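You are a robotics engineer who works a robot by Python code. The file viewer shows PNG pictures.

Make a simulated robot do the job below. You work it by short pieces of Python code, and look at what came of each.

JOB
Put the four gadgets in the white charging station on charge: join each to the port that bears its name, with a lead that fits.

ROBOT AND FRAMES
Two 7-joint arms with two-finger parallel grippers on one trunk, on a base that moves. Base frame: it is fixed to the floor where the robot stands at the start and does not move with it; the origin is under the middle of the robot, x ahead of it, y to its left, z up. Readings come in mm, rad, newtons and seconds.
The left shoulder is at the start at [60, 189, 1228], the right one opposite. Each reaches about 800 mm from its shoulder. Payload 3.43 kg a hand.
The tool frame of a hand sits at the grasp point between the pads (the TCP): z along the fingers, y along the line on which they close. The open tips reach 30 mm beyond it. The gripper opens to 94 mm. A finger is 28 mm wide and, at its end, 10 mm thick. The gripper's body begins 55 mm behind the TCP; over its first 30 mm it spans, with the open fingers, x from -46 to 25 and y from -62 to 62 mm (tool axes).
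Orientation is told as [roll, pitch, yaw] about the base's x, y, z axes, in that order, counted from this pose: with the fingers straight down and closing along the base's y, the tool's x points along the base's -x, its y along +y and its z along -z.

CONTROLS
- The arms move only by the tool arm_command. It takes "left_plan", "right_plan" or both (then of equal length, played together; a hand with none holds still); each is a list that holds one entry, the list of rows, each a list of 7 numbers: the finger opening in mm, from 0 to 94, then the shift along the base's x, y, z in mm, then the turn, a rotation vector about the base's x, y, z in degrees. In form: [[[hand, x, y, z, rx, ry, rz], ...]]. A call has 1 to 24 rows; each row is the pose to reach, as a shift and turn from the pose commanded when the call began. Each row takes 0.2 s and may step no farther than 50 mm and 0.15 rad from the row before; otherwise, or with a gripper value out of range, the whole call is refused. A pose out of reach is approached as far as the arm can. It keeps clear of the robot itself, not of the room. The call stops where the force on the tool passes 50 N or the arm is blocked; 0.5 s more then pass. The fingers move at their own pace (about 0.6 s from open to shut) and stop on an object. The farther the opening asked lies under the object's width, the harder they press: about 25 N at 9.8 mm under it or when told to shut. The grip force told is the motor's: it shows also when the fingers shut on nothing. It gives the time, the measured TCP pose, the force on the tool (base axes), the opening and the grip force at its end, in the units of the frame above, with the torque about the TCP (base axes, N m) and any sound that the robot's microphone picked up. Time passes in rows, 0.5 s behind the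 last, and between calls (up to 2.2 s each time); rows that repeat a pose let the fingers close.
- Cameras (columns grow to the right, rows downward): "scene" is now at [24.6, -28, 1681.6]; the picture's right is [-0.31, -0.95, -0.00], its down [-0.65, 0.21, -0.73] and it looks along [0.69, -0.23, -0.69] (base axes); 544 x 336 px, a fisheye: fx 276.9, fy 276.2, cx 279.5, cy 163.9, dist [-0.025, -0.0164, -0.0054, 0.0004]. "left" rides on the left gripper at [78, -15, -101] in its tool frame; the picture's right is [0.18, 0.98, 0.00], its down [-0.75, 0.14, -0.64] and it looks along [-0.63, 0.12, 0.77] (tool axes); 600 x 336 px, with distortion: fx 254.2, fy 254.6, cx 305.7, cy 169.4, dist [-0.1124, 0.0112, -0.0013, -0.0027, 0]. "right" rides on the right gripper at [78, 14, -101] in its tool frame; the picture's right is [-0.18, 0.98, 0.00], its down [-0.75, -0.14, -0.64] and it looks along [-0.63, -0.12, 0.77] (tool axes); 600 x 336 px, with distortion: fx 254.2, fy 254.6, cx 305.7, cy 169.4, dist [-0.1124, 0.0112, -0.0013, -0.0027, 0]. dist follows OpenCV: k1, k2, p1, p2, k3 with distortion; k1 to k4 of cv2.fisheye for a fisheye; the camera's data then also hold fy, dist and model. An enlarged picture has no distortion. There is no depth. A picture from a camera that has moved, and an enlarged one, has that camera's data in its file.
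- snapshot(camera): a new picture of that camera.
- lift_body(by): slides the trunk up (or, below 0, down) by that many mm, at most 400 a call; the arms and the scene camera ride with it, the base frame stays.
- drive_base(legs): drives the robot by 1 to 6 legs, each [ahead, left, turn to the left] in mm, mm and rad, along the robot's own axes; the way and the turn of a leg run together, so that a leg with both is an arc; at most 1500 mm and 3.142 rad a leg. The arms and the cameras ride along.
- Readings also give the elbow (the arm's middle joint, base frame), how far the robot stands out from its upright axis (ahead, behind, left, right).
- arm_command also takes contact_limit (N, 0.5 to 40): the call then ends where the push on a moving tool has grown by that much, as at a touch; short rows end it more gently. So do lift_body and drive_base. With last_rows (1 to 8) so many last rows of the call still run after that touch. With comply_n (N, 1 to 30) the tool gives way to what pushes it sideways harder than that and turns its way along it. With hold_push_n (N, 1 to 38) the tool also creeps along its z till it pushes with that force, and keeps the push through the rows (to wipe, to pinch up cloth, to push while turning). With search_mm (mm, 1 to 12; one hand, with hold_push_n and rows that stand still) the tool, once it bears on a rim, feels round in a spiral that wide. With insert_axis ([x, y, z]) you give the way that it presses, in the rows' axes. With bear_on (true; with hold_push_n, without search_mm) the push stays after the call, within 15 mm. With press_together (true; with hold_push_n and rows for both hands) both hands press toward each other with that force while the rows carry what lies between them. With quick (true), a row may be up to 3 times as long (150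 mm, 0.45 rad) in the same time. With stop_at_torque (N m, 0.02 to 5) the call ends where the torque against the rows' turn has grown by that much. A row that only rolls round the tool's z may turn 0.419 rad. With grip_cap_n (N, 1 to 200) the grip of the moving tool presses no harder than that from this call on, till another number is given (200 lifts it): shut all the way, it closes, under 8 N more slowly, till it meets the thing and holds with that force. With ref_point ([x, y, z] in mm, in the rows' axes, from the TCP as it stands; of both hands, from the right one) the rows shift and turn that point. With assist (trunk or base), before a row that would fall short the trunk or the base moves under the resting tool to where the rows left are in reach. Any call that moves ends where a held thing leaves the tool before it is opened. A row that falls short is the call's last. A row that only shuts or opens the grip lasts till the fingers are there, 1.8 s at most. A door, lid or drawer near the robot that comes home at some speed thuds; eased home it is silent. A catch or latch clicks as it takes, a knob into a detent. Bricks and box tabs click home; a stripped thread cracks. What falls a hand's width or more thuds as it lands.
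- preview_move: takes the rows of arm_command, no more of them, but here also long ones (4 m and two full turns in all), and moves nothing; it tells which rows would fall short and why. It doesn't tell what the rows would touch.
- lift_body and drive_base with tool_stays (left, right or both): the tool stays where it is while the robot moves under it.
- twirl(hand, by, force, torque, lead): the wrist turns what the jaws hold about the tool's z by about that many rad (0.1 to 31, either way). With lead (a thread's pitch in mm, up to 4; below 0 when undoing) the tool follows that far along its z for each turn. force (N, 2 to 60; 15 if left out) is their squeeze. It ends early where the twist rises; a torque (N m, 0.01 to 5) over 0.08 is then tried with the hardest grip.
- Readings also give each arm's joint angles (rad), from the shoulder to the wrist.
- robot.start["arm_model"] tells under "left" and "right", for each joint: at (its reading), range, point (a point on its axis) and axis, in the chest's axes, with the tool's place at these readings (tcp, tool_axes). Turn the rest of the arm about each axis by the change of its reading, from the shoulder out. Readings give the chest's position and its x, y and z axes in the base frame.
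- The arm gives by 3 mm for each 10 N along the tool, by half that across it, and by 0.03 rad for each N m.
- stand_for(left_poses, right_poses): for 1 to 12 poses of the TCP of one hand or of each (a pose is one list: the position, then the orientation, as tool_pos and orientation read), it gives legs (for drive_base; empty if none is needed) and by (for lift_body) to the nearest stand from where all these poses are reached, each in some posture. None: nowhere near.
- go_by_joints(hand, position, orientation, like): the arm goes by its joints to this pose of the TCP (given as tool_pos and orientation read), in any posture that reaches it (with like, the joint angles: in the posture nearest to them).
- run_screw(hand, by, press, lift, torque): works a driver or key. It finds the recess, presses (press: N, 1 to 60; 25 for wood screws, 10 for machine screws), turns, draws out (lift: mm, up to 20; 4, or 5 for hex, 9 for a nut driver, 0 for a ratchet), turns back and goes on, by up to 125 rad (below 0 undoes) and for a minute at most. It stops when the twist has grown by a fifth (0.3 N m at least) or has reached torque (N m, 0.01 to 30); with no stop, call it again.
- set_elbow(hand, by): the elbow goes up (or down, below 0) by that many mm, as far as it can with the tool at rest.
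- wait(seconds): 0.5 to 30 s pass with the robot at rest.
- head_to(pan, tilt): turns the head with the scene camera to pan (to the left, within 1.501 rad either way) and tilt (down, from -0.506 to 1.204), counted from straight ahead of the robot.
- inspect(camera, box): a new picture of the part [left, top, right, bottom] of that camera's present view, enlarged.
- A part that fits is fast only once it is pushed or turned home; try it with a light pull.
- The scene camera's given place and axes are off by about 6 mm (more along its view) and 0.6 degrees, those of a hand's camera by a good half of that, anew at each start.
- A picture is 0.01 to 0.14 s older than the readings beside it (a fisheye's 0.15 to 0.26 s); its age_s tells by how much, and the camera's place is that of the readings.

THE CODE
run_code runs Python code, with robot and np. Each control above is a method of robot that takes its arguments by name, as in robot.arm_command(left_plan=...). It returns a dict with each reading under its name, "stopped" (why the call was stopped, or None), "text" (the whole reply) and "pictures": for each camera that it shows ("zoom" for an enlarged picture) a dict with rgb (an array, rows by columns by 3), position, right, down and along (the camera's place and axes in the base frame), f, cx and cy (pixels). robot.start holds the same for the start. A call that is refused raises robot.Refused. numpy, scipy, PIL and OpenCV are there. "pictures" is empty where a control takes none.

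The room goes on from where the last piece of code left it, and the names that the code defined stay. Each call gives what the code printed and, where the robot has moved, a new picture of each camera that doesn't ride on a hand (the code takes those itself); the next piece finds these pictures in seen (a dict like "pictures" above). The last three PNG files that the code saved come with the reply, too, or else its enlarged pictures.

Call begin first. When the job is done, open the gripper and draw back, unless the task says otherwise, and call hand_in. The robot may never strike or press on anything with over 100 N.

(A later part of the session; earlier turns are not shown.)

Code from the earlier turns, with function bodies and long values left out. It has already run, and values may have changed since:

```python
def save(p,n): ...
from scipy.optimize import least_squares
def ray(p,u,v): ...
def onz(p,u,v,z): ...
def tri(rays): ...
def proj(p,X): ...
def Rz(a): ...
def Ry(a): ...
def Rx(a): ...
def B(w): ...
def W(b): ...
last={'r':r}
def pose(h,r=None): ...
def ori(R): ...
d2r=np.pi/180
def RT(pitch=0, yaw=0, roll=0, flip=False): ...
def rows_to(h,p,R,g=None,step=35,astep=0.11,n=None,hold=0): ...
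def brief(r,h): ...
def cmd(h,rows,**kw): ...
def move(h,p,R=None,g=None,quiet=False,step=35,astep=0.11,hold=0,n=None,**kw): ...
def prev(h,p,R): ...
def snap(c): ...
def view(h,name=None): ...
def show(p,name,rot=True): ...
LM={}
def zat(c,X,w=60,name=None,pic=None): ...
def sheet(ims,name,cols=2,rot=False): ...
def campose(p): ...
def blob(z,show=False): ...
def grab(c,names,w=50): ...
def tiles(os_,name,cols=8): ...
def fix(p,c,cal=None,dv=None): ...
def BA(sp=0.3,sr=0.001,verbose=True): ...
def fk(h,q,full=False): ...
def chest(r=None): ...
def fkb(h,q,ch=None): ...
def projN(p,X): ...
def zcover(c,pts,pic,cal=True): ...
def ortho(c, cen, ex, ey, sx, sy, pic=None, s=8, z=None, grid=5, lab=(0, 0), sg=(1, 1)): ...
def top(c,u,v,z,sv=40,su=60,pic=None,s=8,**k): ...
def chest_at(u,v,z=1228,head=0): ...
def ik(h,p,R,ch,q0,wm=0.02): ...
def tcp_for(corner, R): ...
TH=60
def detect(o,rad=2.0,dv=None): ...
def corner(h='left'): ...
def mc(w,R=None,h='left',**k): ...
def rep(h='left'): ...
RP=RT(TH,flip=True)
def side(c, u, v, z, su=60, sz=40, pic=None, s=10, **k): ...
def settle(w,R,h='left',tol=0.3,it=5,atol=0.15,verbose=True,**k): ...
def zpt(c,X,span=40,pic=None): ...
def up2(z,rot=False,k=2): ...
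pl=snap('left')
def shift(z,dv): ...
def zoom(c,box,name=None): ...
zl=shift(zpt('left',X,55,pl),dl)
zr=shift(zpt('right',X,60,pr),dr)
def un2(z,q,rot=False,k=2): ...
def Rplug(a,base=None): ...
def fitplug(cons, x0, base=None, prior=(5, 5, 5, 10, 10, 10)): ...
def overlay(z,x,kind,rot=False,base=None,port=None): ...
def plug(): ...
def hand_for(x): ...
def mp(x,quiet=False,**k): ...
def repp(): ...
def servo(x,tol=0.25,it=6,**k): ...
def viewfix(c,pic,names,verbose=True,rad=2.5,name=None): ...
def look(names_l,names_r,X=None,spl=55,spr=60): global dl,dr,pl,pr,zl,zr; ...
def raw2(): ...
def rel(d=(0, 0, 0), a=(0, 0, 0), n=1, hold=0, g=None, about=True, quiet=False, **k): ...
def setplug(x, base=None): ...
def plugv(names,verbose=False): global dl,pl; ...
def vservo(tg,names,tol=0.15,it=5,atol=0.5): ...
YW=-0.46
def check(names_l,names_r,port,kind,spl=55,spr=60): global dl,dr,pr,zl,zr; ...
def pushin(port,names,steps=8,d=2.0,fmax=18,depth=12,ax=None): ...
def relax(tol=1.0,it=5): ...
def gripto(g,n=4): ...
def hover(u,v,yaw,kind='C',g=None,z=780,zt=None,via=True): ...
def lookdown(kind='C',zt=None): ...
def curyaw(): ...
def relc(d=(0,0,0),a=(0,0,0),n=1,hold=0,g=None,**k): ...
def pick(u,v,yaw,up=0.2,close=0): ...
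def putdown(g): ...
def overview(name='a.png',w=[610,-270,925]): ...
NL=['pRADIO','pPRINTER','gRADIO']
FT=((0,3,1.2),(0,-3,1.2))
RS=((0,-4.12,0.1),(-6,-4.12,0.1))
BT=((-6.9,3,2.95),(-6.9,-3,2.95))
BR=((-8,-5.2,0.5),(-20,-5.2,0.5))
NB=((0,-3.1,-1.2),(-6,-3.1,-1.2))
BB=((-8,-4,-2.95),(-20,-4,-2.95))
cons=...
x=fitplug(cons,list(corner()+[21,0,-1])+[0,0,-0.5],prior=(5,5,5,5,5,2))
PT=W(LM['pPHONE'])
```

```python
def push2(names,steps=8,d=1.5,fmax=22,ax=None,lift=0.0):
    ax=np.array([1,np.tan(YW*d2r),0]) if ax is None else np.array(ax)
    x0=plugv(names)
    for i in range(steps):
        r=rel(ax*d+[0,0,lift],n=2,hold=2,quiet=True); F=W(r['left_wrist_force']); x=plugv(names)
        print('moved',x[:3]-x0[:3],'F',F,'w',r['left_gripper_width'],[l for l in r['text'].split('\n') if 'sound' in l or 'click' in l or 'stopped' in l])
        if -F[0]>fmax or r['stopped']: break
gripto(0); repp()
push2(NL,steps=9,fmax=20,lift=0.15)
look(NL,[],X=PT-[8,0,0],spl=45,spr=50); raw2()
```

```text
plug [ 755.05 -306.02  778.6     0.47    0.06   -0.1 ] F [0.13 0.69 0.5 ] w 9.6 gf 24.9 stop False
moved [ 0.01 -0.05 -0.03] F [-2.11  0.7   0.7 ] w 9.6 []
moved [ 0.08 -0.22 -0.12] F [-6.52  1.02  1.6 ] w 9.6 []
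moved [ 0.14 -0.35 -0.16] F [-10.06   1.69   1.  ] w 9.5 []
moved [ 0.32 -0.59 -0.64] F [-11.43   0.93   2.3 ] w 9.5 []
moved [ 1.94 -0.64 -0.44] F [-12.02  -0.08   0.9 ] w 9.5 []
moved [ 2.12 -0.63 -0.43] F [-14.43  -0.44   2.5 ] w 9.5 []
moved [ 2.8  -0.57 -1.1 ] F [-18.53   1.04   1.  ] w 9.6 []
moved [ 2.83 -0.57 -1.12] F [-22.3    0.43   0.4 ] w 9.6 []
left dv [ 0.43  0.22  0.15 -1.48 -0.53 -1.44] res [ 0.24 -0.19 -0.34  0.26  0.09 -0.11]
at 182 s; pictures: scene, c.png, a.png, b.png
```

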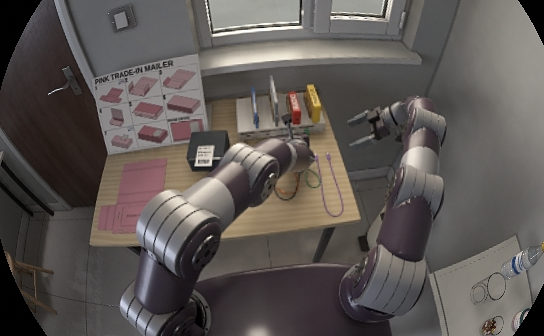

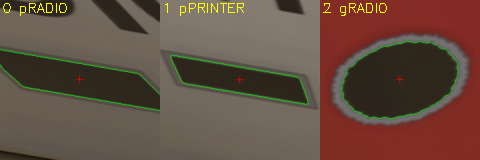

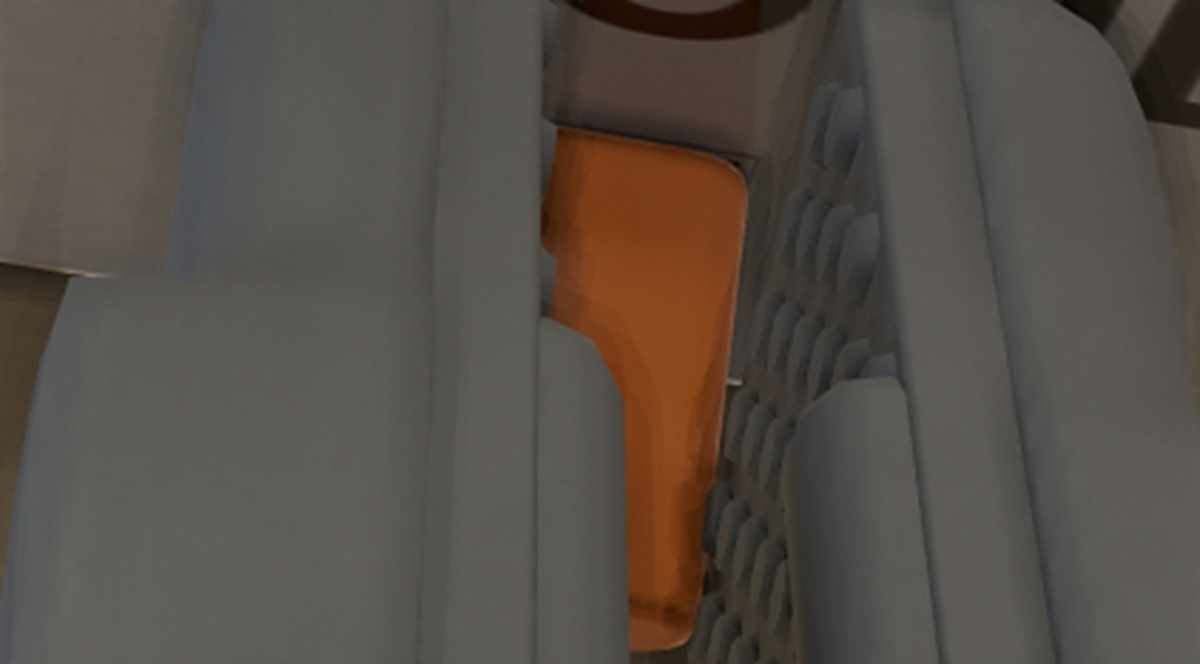

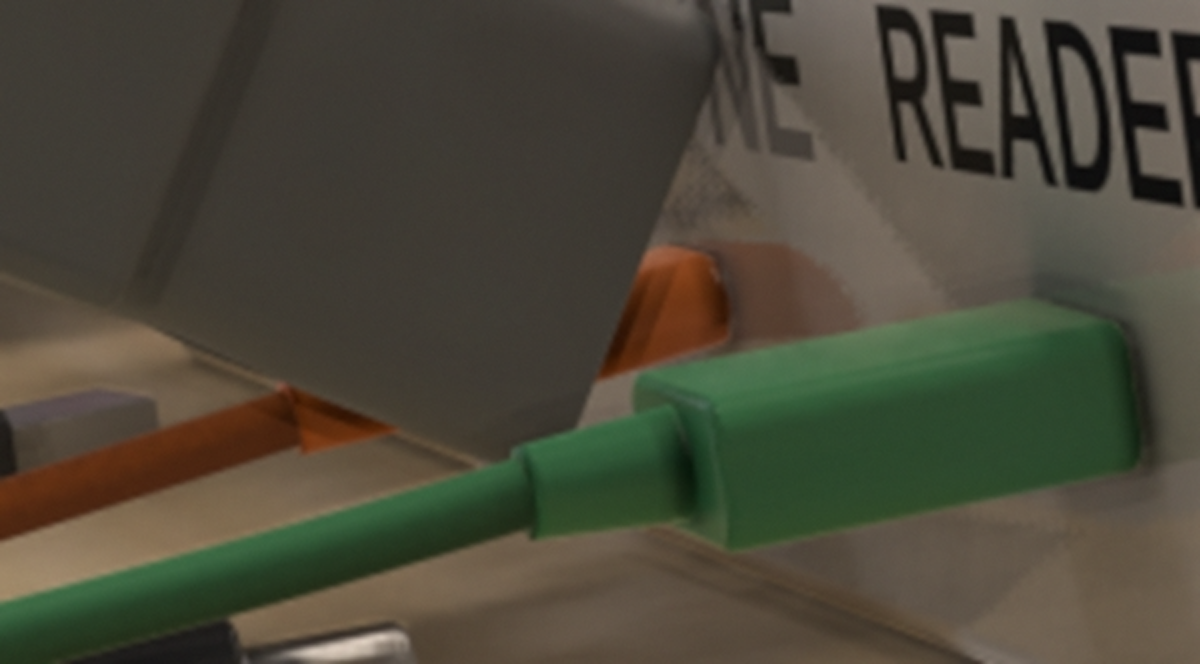

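```python
def pulltest(names,f=2.5):
    x0=plugv(names)
    for i in range(3):
        r=rel([0,0,0],hold=2,quiet=True); F=W(r['left_wrist_force'])
        if F[0]>f-0.5: break
        rel([-(f-F[0])*0.3,0,0],n=2,hold=1,quiet=True)
    print('pull',plugv(names)[:3]-x0[:3],F)
    rel([F[0]*0.3,0,0],n=2,hold=1,quiet=True)
relax(); pulltest(NL)
gripto(18); rel([-18,0,14],n=2,hold=1)
look(NL,[],X=PT-[10,0,0],spl=50,spr=60); raw2()
```

```text
relaxed [-1.17 -0.8   0.9 ]
pull [-0.07 -0.06  0.25] [ 2.04  3.28 -0.8 ]
plug [ 737.95 -306.47  793.33    0.5     0.17   -0.28] F [ 0.31  0.04 -0.7 ] w 17.5 gf 0.1 stop False
left dv [ 0.74  0.19 -0.57 -1.82 -1.04 -0.55] res [ 0.21  0.1  -0.26 -0.17  0.04  0.02]
at 195 s; pictures: scene, c.png, a.png, b.png
```

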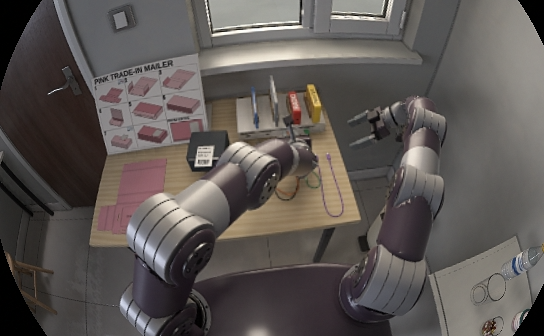

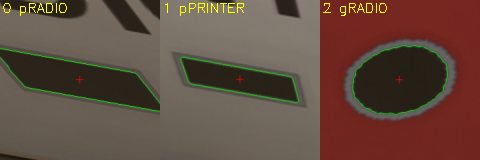

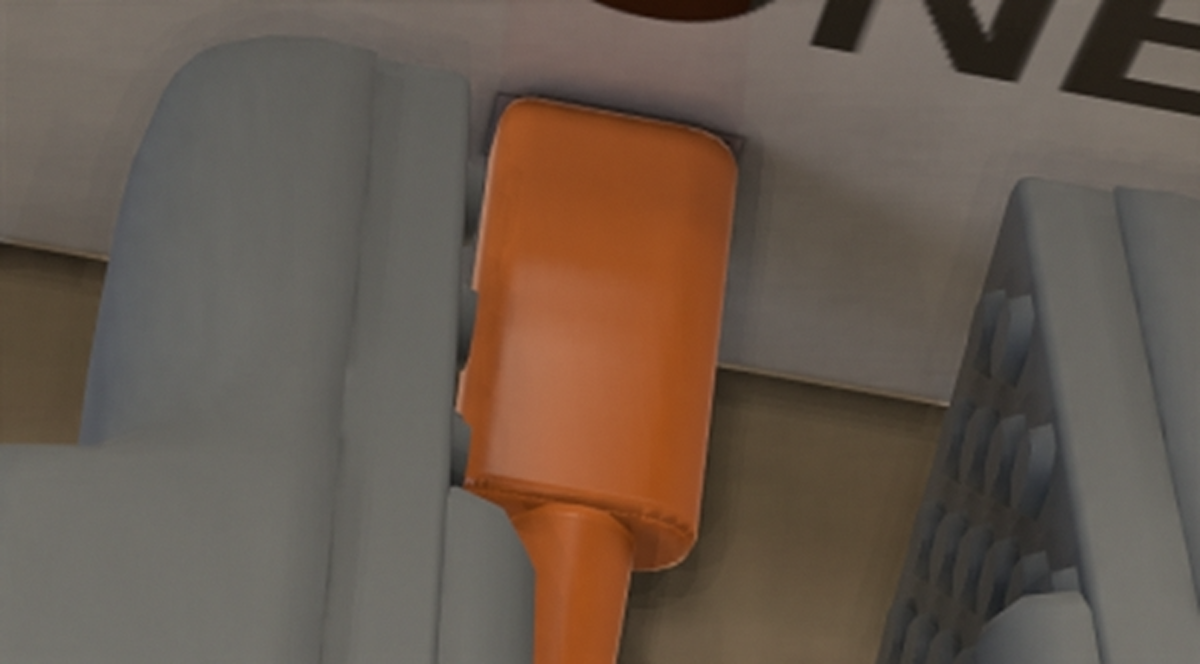

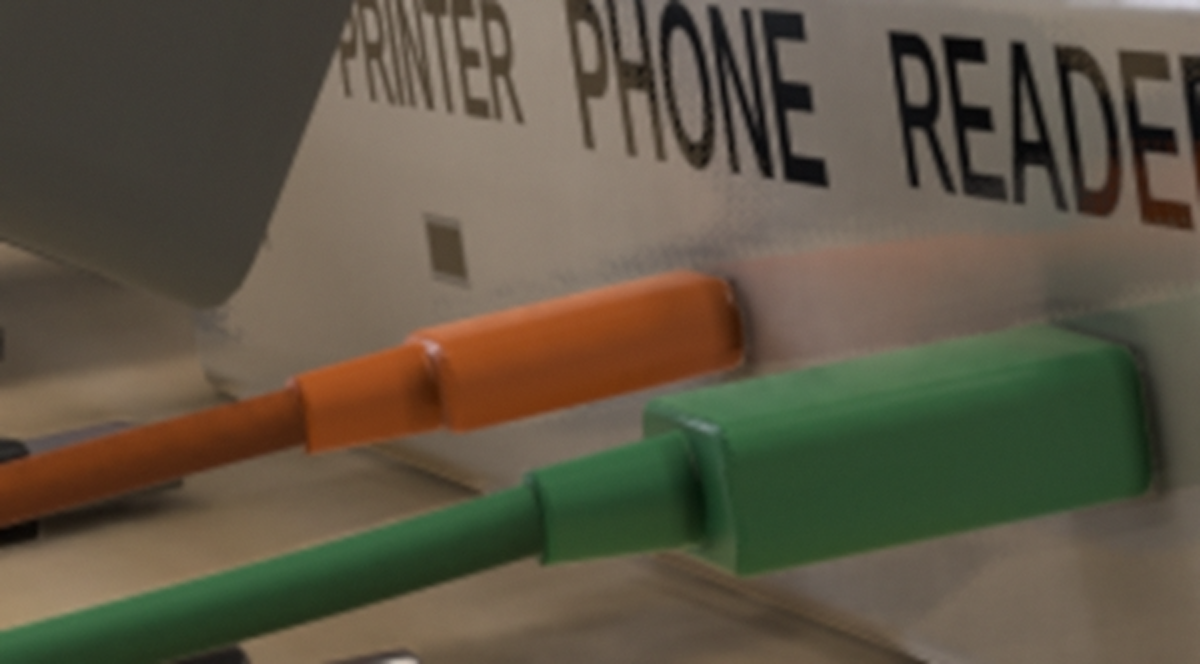

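```python
p=overview(w=[590,-225,915])
```

```text
corner [ 589.93 -225.91  916.3 ] rel rpy [-0.41  9.64 -0.06] F [-0.45 -0.22 -0.3 ] w 93.9 gf 0.1 stop None
at 198 s; pictures: scene, b.png, a.png, c.png
```

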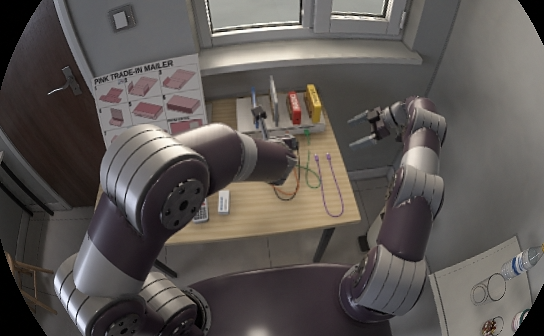

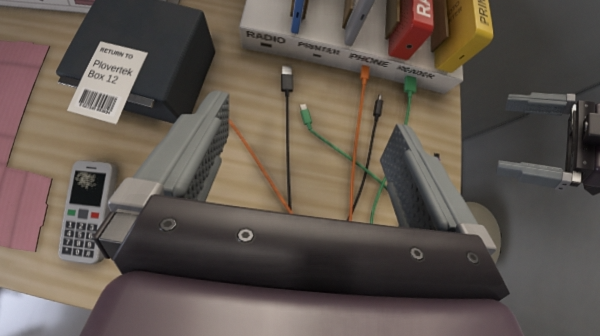

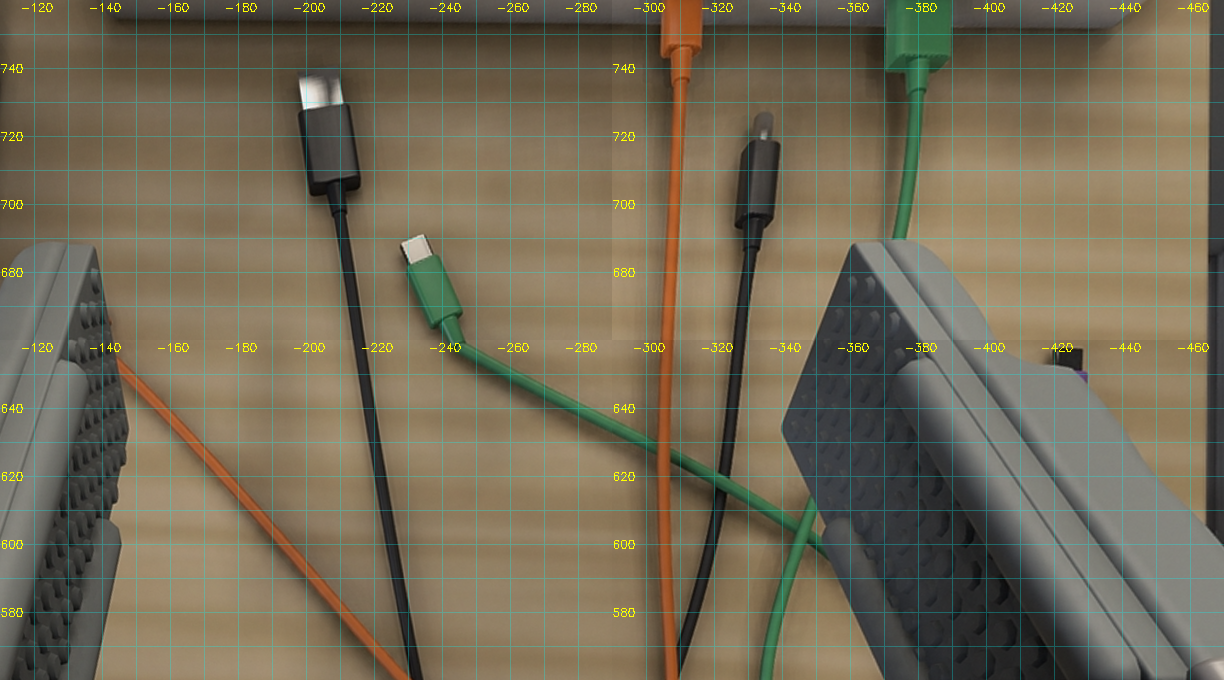

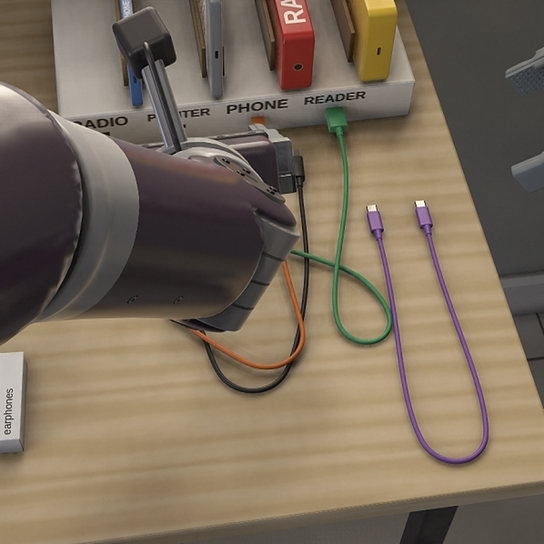

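```python
hover(710,-207.3,6,'A')
```

```text
corner [ 709.58 -206.99  780.93] rel rpy [0.03 0.18 6.1 ] F [ 0.31  0.55 -0.3 ] w 26.6 gf 0.2 stop None
[-0.593, 0.531, 1.183, 0.881, 1.065, -0.686, 2.592]
at 202 s; pictures: scene, b.png, a.png
```

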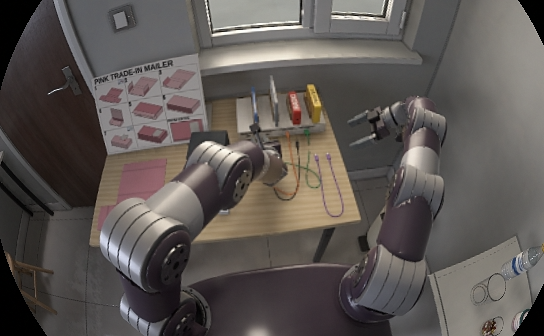

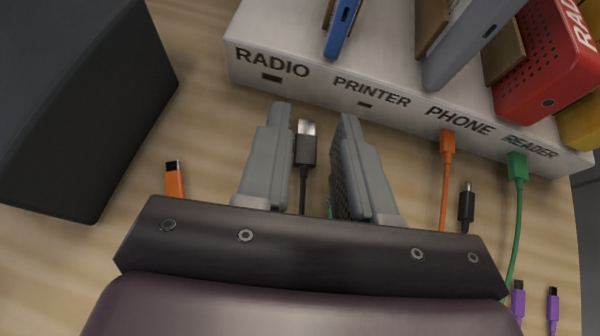

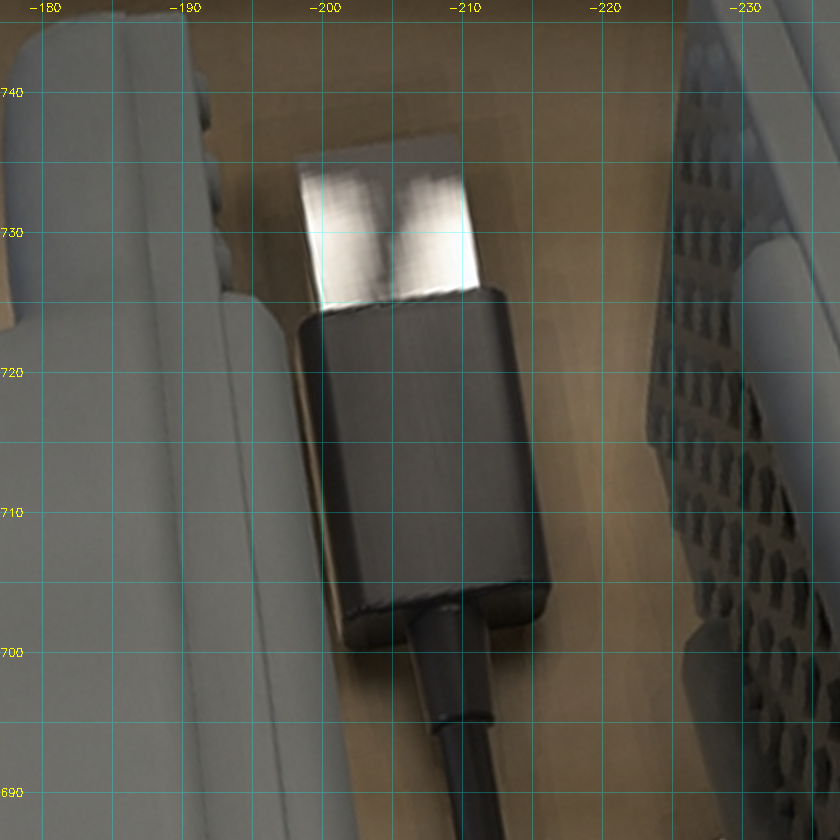

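```python
pick(709.9,-207.9,8.3)
relc([0,0,22],n=2,hold=1); rep()
mc([714,-174.1,783],RT(TH,yaw=-0.5,flip=True),step=8,hold=1,contact_limit=5); print(last['r']['left_joint angles'])
NL=['pPRINTER','gRADIO','gPHONE']
look(NL+['pRADIO'],[],X=corner()+[27,0,1],spl=55,spr=60); raw2(); save(pl,'d.png')
```

```text
corner [ 709.69 -208.25  763.02] rel rpy [-0.03 -0.1   8.01] F [ 0.75 -0.34  0.1 ] w 26.6 gf 0.1 stop stopped in row 11 (left hand): the force on the tool changed by as much as was asked; the commanded pose now lies on the row's line, as far along as the tool got
   > stopped in row 11 (left hand): the force on the tool changed by as much as was asked; the commanded pose now lies on the row's line, as far along as the tool got
corner [ 709.7  -208.05  763.31] rel rpy [ 0.   -0.05  8.  ] F [ 0.08 -0.12  1.5 ] w 14.4 gf 24.8 stop None
corner [ 708.85 -208.51  785.37] rel rpy [-0.03  0.07  8.06] F [-0.44  0.39 -0.6 ] w 14.4 gf 25.0 stop None
corner [ 714.15 -173.7   783.07] rel rpy [-0.11  0.07 -0.39] F [ 0.22 -0.45 -0.3 ] w 14.4 gf 25.6 stop None
[-0.468, 0.401, 1.34, 0.874, 0.737, -0.607, 2.747]
left dv [ 0.36 -1.25 -0.28 -1.33 -0.17  1.11] res [-0.09  0.03 -0.01 -0.13  0.5   0.62  0.06 -0.03]
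at 209 s; pictures: scene, a.png, b.png, d.png
```

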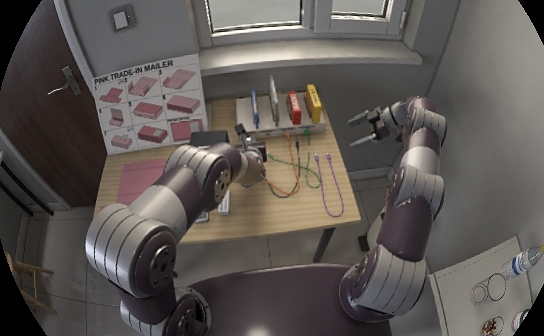

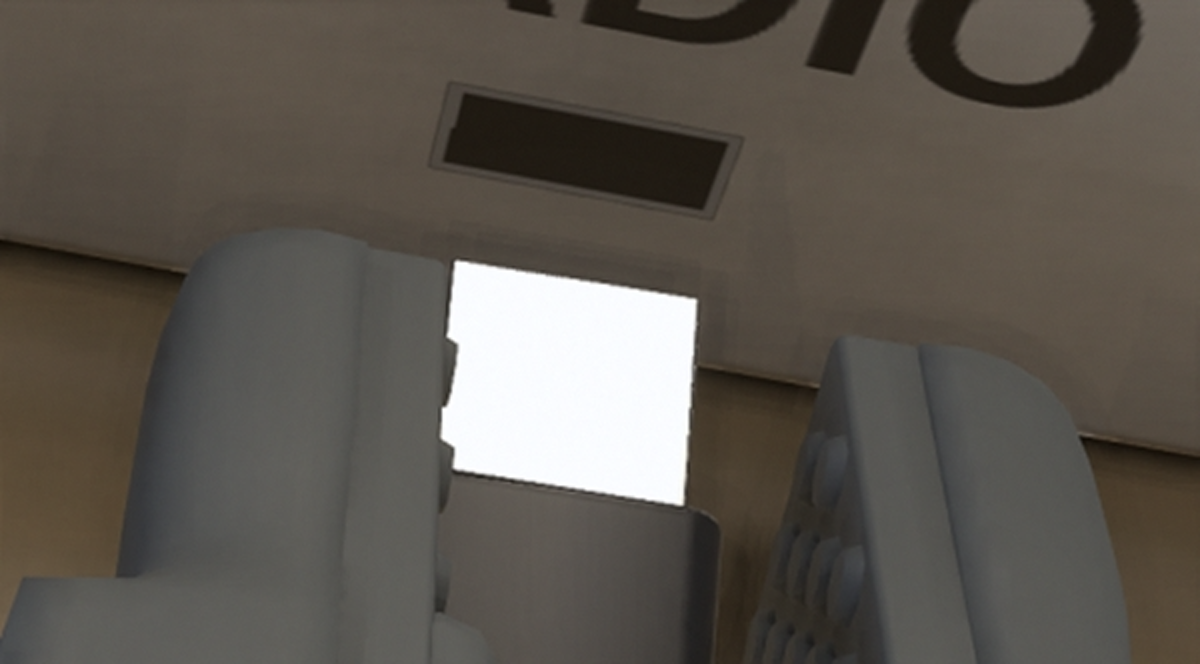

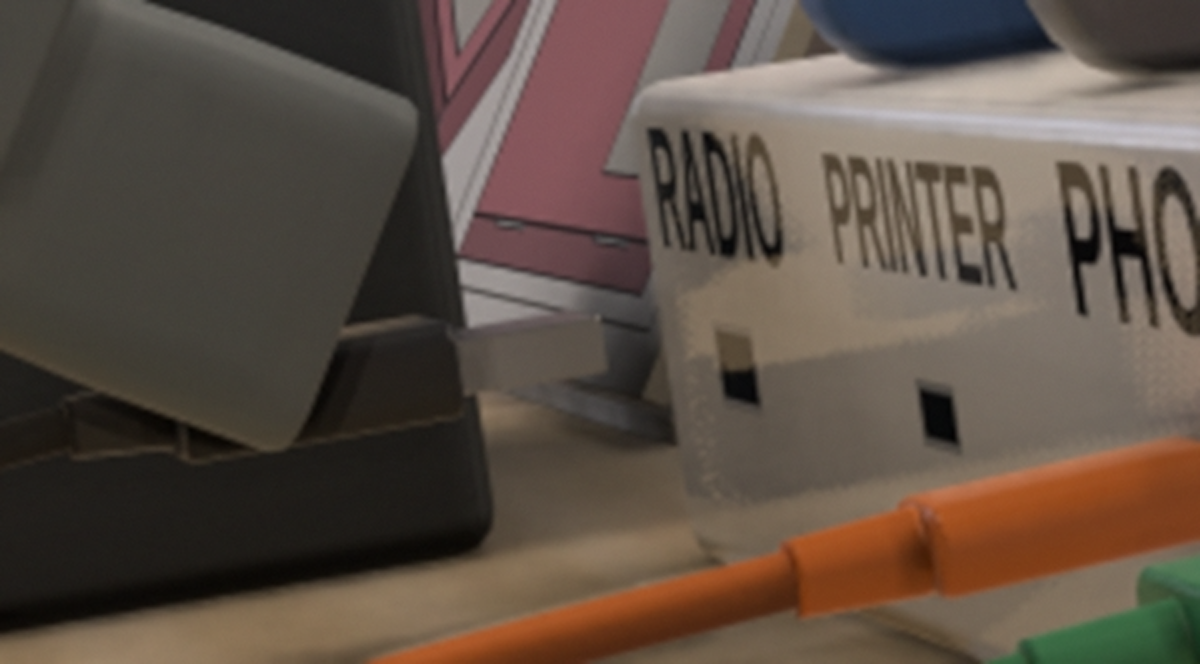

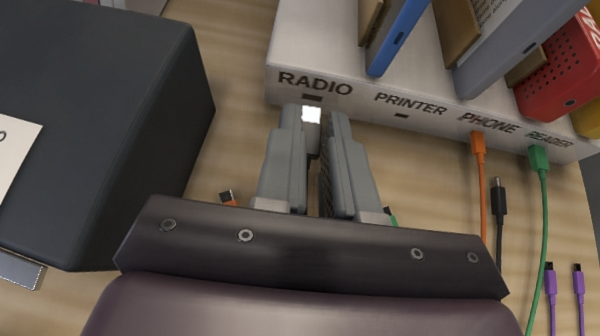

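```python
def manfix(z,rot,pairs):
    def res(x):
        zz=shift(z,np.r_[0,0,0,x*.001]); return np.r_[np.concatenate([proj(zz,P)-un2(z,q,rot) for q,P in pairs]),x*0.05]
    s=least_squares(res,np.zeros(3)); print('manfix',s.x,res(s.x)[:-3]); return shift(z,np.r_[0,0,0,s.x*.001])
zr=manfix(zr,1,[((739,368),LM['pRADIO']),((938,413),LM['pPRINTER'])])
w,t,l=5.85,2.25,12
cons=[(zl,0,(455,261),(0,w,t)),(zl,0,(697,298),(0,-w,t)),(zl,0,(684,505),(0,-w,t),(-l,-w,t)),
(zr,1,(600,316),(0,-w,t)),(zr,1,(608,370),(0,-w,-t)),(zr,1,(465,395),(0,-w,-t),(-l,-w,-t)),(zr,1,(310,444),(-13,-7,-3.7),(-30,-7,-3.7)),(zr,1,(460,413),(-13,-7,-3.7),(-30,-7,-3.7))]
x=fitplug(cons,list(corner()+[27,0,1])+[0,0,-0.5],prior=(5,5,5,5,5,3)); setplug(x)
sheet([overlay(zl,x,'A',port=LM['pRADIO']),overlay(zr,x,'A',True,port=LM['pRADIO'])],'b.png',1)
PT=W(LM['pRADIO']); print(PT)
vservo([PT[0]-6,PT[1],PT[2],0,0,YW],NL+['pRADIO'],atol=0.7,tol=0.3,it=3)
check(NL+['pRADIO'],['pRADIO','pPRINTER'],'pRADIO','A',55,60)
```

```text
manfix [ 0.98  5.8  -6.07] [ 1.42  0.5  -1.44 -0.5 ]
plug [ 742.85 -173.66  783.7    -2.93    0.1     0.28] res [-0.13 -0.02  0.17 -0.11  0.    0.1   0.06  0.02 -0.03  0.06 -0.13  0.21]
[ 754.51 -174.11  779.69]
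  e [ 5.66 -0.45 -4.02  2.93 -0.11 -0.74]
  e [ 0.39 -0.18  0.03 -0.23  0.32 -0.06]
plugv [ 748.12 -173.93  779.66    0.23   -0.32   -0.4 ] to port [ 6.39 -0.18  0.03]
at 210 s; pictures: scene, b.png, a.png
```

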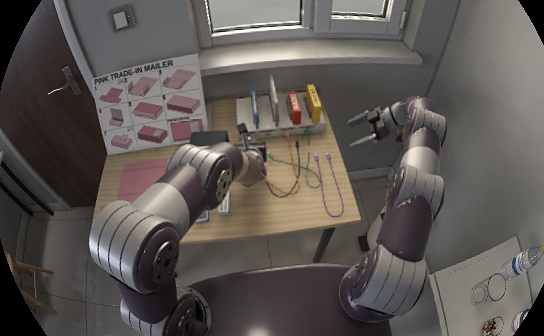

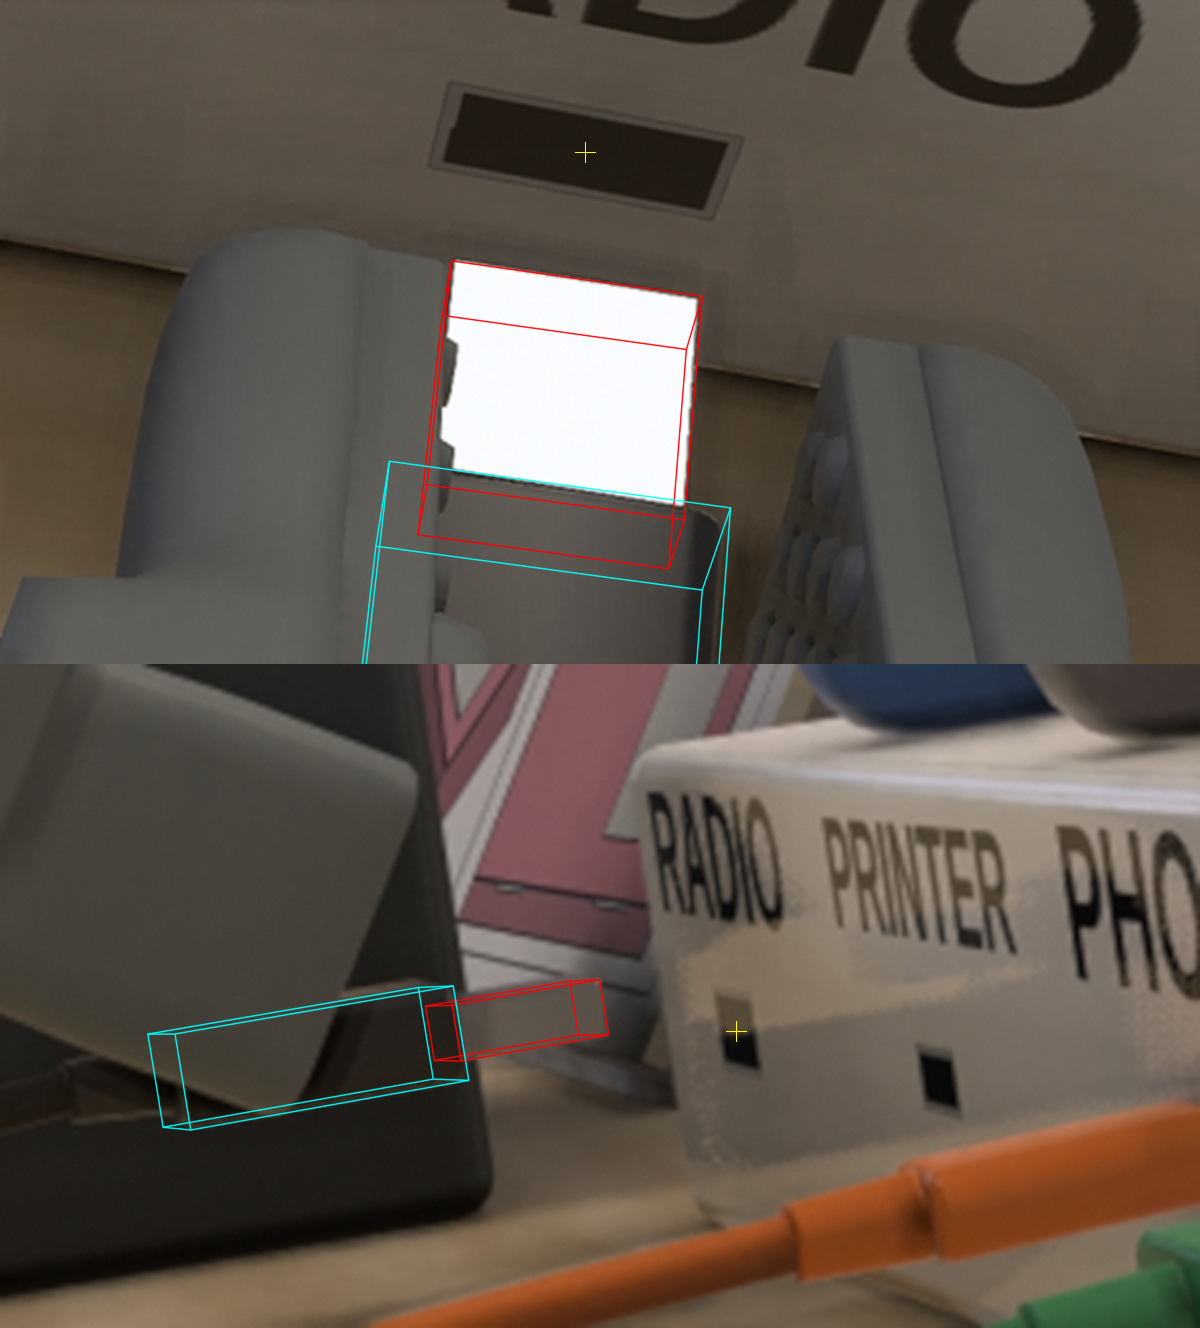

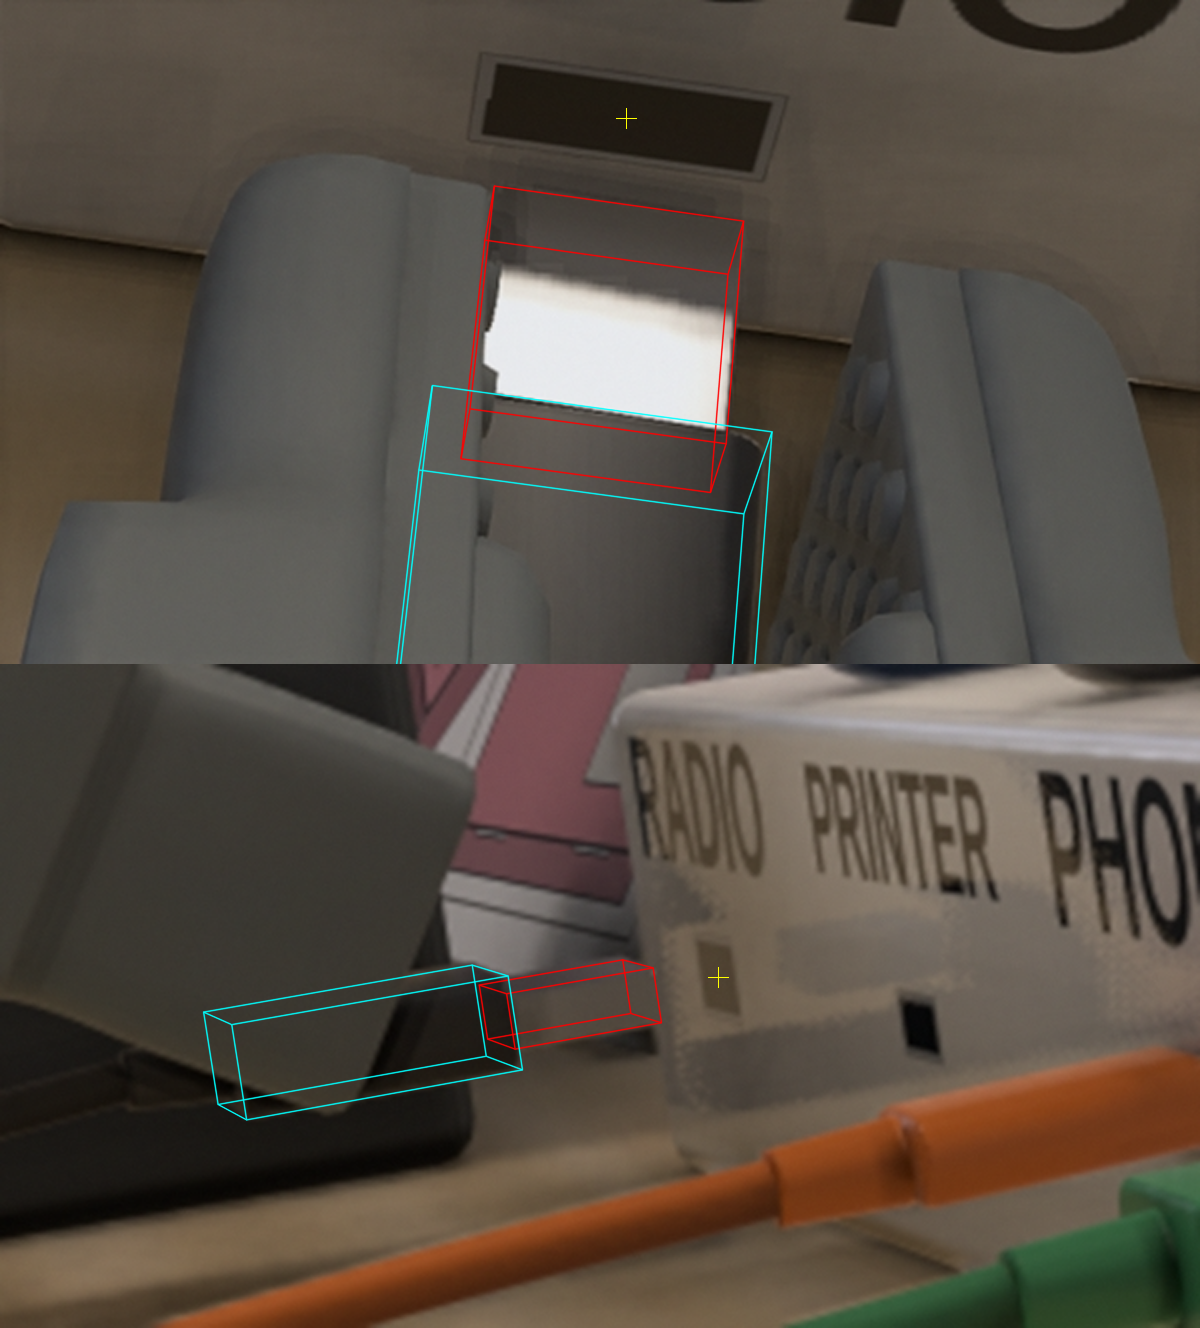

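```python
rel([5,-0.2,0.05],n=5,hold=1,contact_limit=5); print(plugv(NL)[:3]-PT)
pushin('pRADIO',NL,steps=12,d=2,fmax=17,depth=12)
check(NL,['pPRINTER'],'pRADIO','A',55,60)
```

```text
plug [ 754.48 -171.84  779.75    0.32   -0.13   -0.47] F [-0.72 -0.07  0.  ] w 14.4 gf 24.8 stop False
[-0.91 -0.23 -0.15]
depth [ 1.08 -0.63 -0.65] ang [ 0.14 -0.18 -0.46] F [-0.83  0.46 -0.5 ] w 14.4 []
depth [ 2.33 -0.15 -0.17] ang [ 0.2  -0.08 -0.36] F [-3.14  0.08 -0.6 ] w 14.4 []
depth [ 3.23 -0.07 -0.15] ang [ 0.19 -0.07 -0.35] F [-5.64  0.86 -0.7 ] w 14.4 []
depth [ 5.37 -0.14 -0.16] ang [ 0.18 -0.01 -0.34] F [-4.73  0.28  0.3 ] w 14.4 []
depth [ 6.51 -0.16 -0.31] ang [ 0.18  0.   -0.36] F [-7.87  0.36  1.5 ] w 14.4 []
depth [ 7.19 -0.23 -0.53] ang [ 0.28  0.19 -0.35] F [-11.28   0.09   2.4 ] w 14.4 []
depth [ 7.71  0.16 -0.53] ang [ 0.34  0.3  -0.37] F [-12.91   0.6    2.  ] w 14.4 []
depth [10.75  0.3  -0.35] ang [ 0.24  0.19 -0.3 ] F [-10.41   1.45   1.  ] w 14.4 []
depth [11.87  0.29 -0.33] ang [ 0.18  0.32 -0.41] F [-12.28   0.17   2.2 ] w 14.4 []
depth [11.89  0.36 -0.27] ang [ 0.17  0.55 -0.42] F [-15.73  -0.3    1.1 ] w 14.4 []
depth [11.88  0.58 -0.33] ang [ 0.16  0.64 -0.32] F [-20.99   0.39   2.8 ] w 14.4 []
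plugv [ 766.38 -173.53  779.36    0.16    0.64   -0.32] to port [-11.88  -0.58   0.33]
at 222 s; pictures: scene, a.png
```

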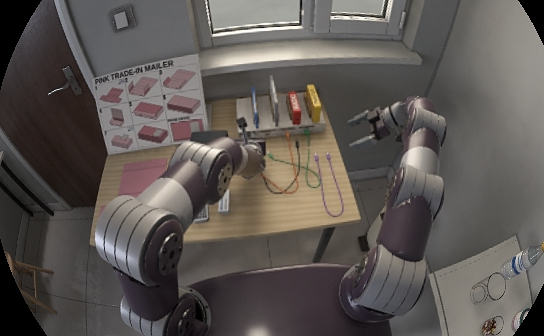

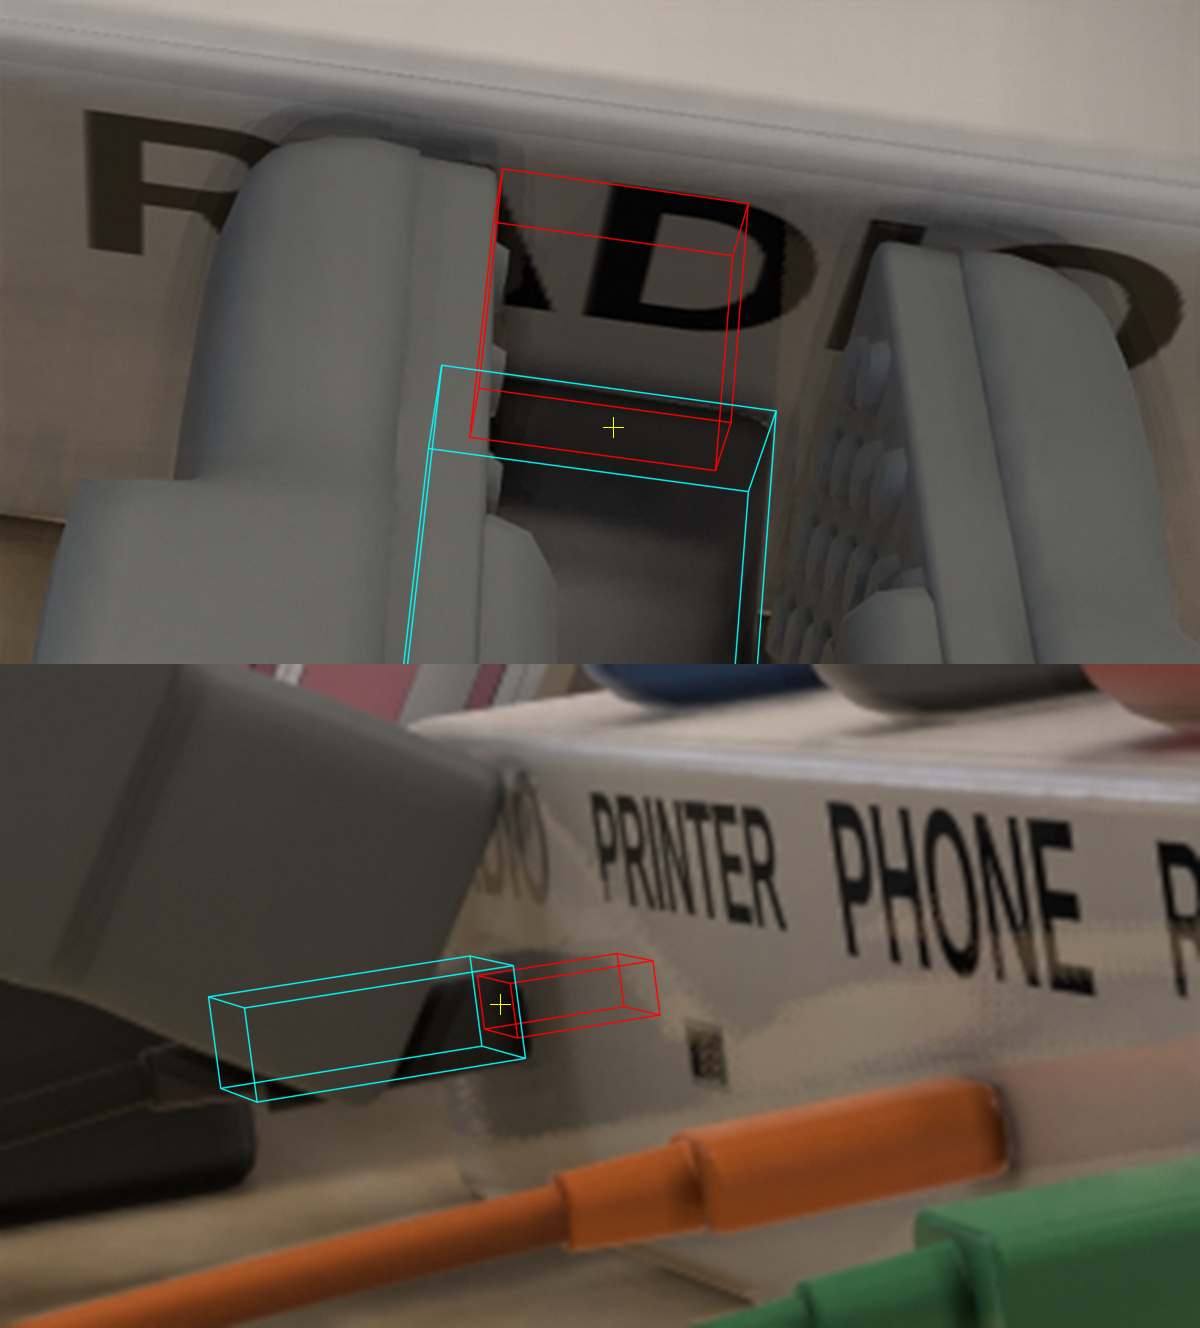

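```python
relax(); pulltest(NL); print(plugv(NL)[:3]-PT)
gripto(23); rel([-12,-0,16],n=2,hold=1)
look(NL,[],X=PT-[10,0,0],spl=55,spr=60); 
sheet([up2(zl),up2(zr,True)],'d.png',1)
mc([715,-200,850],RP)
p=overview(w=[590,-225,915]); 
sheet([up2(zl),up2(zr,True)],'d.png',1)
```

```text
relaxed [-0.48 -0.93  0.1 ]
pull [ 0.01 -0.05  0.03] [ 2.19 -0.82 -0.3 ]
[12.05  0.44  0.03]
plug [ 753.6  -172.19  795.2     0.27   -0.07   -0.57] F [ 0.18 -0.14 -0.7 ] w 23.4 gf 0.0 stop False
left dv [-0.77  0.74 -0.05  1.23  0.07  0.21] res [-0.25 -0.09  0.09  0.01  0.41  0.58]
corner [ 715.39 -201.15  850.49] rel rpy [-0.11  0.01  0.06] F [ 0.37 -0.17 -0.8 ] w 23.4 gf 0.1 stop None
corner [ 589.   -225.03  914.29] rel rpy [0.15 9.69 0.24] F [ 0.07 -0.72  0.3 ] w 93.7 gf 0.1 stop None
at 237 s; pictures: scene, a.png, c.png, d.png
```

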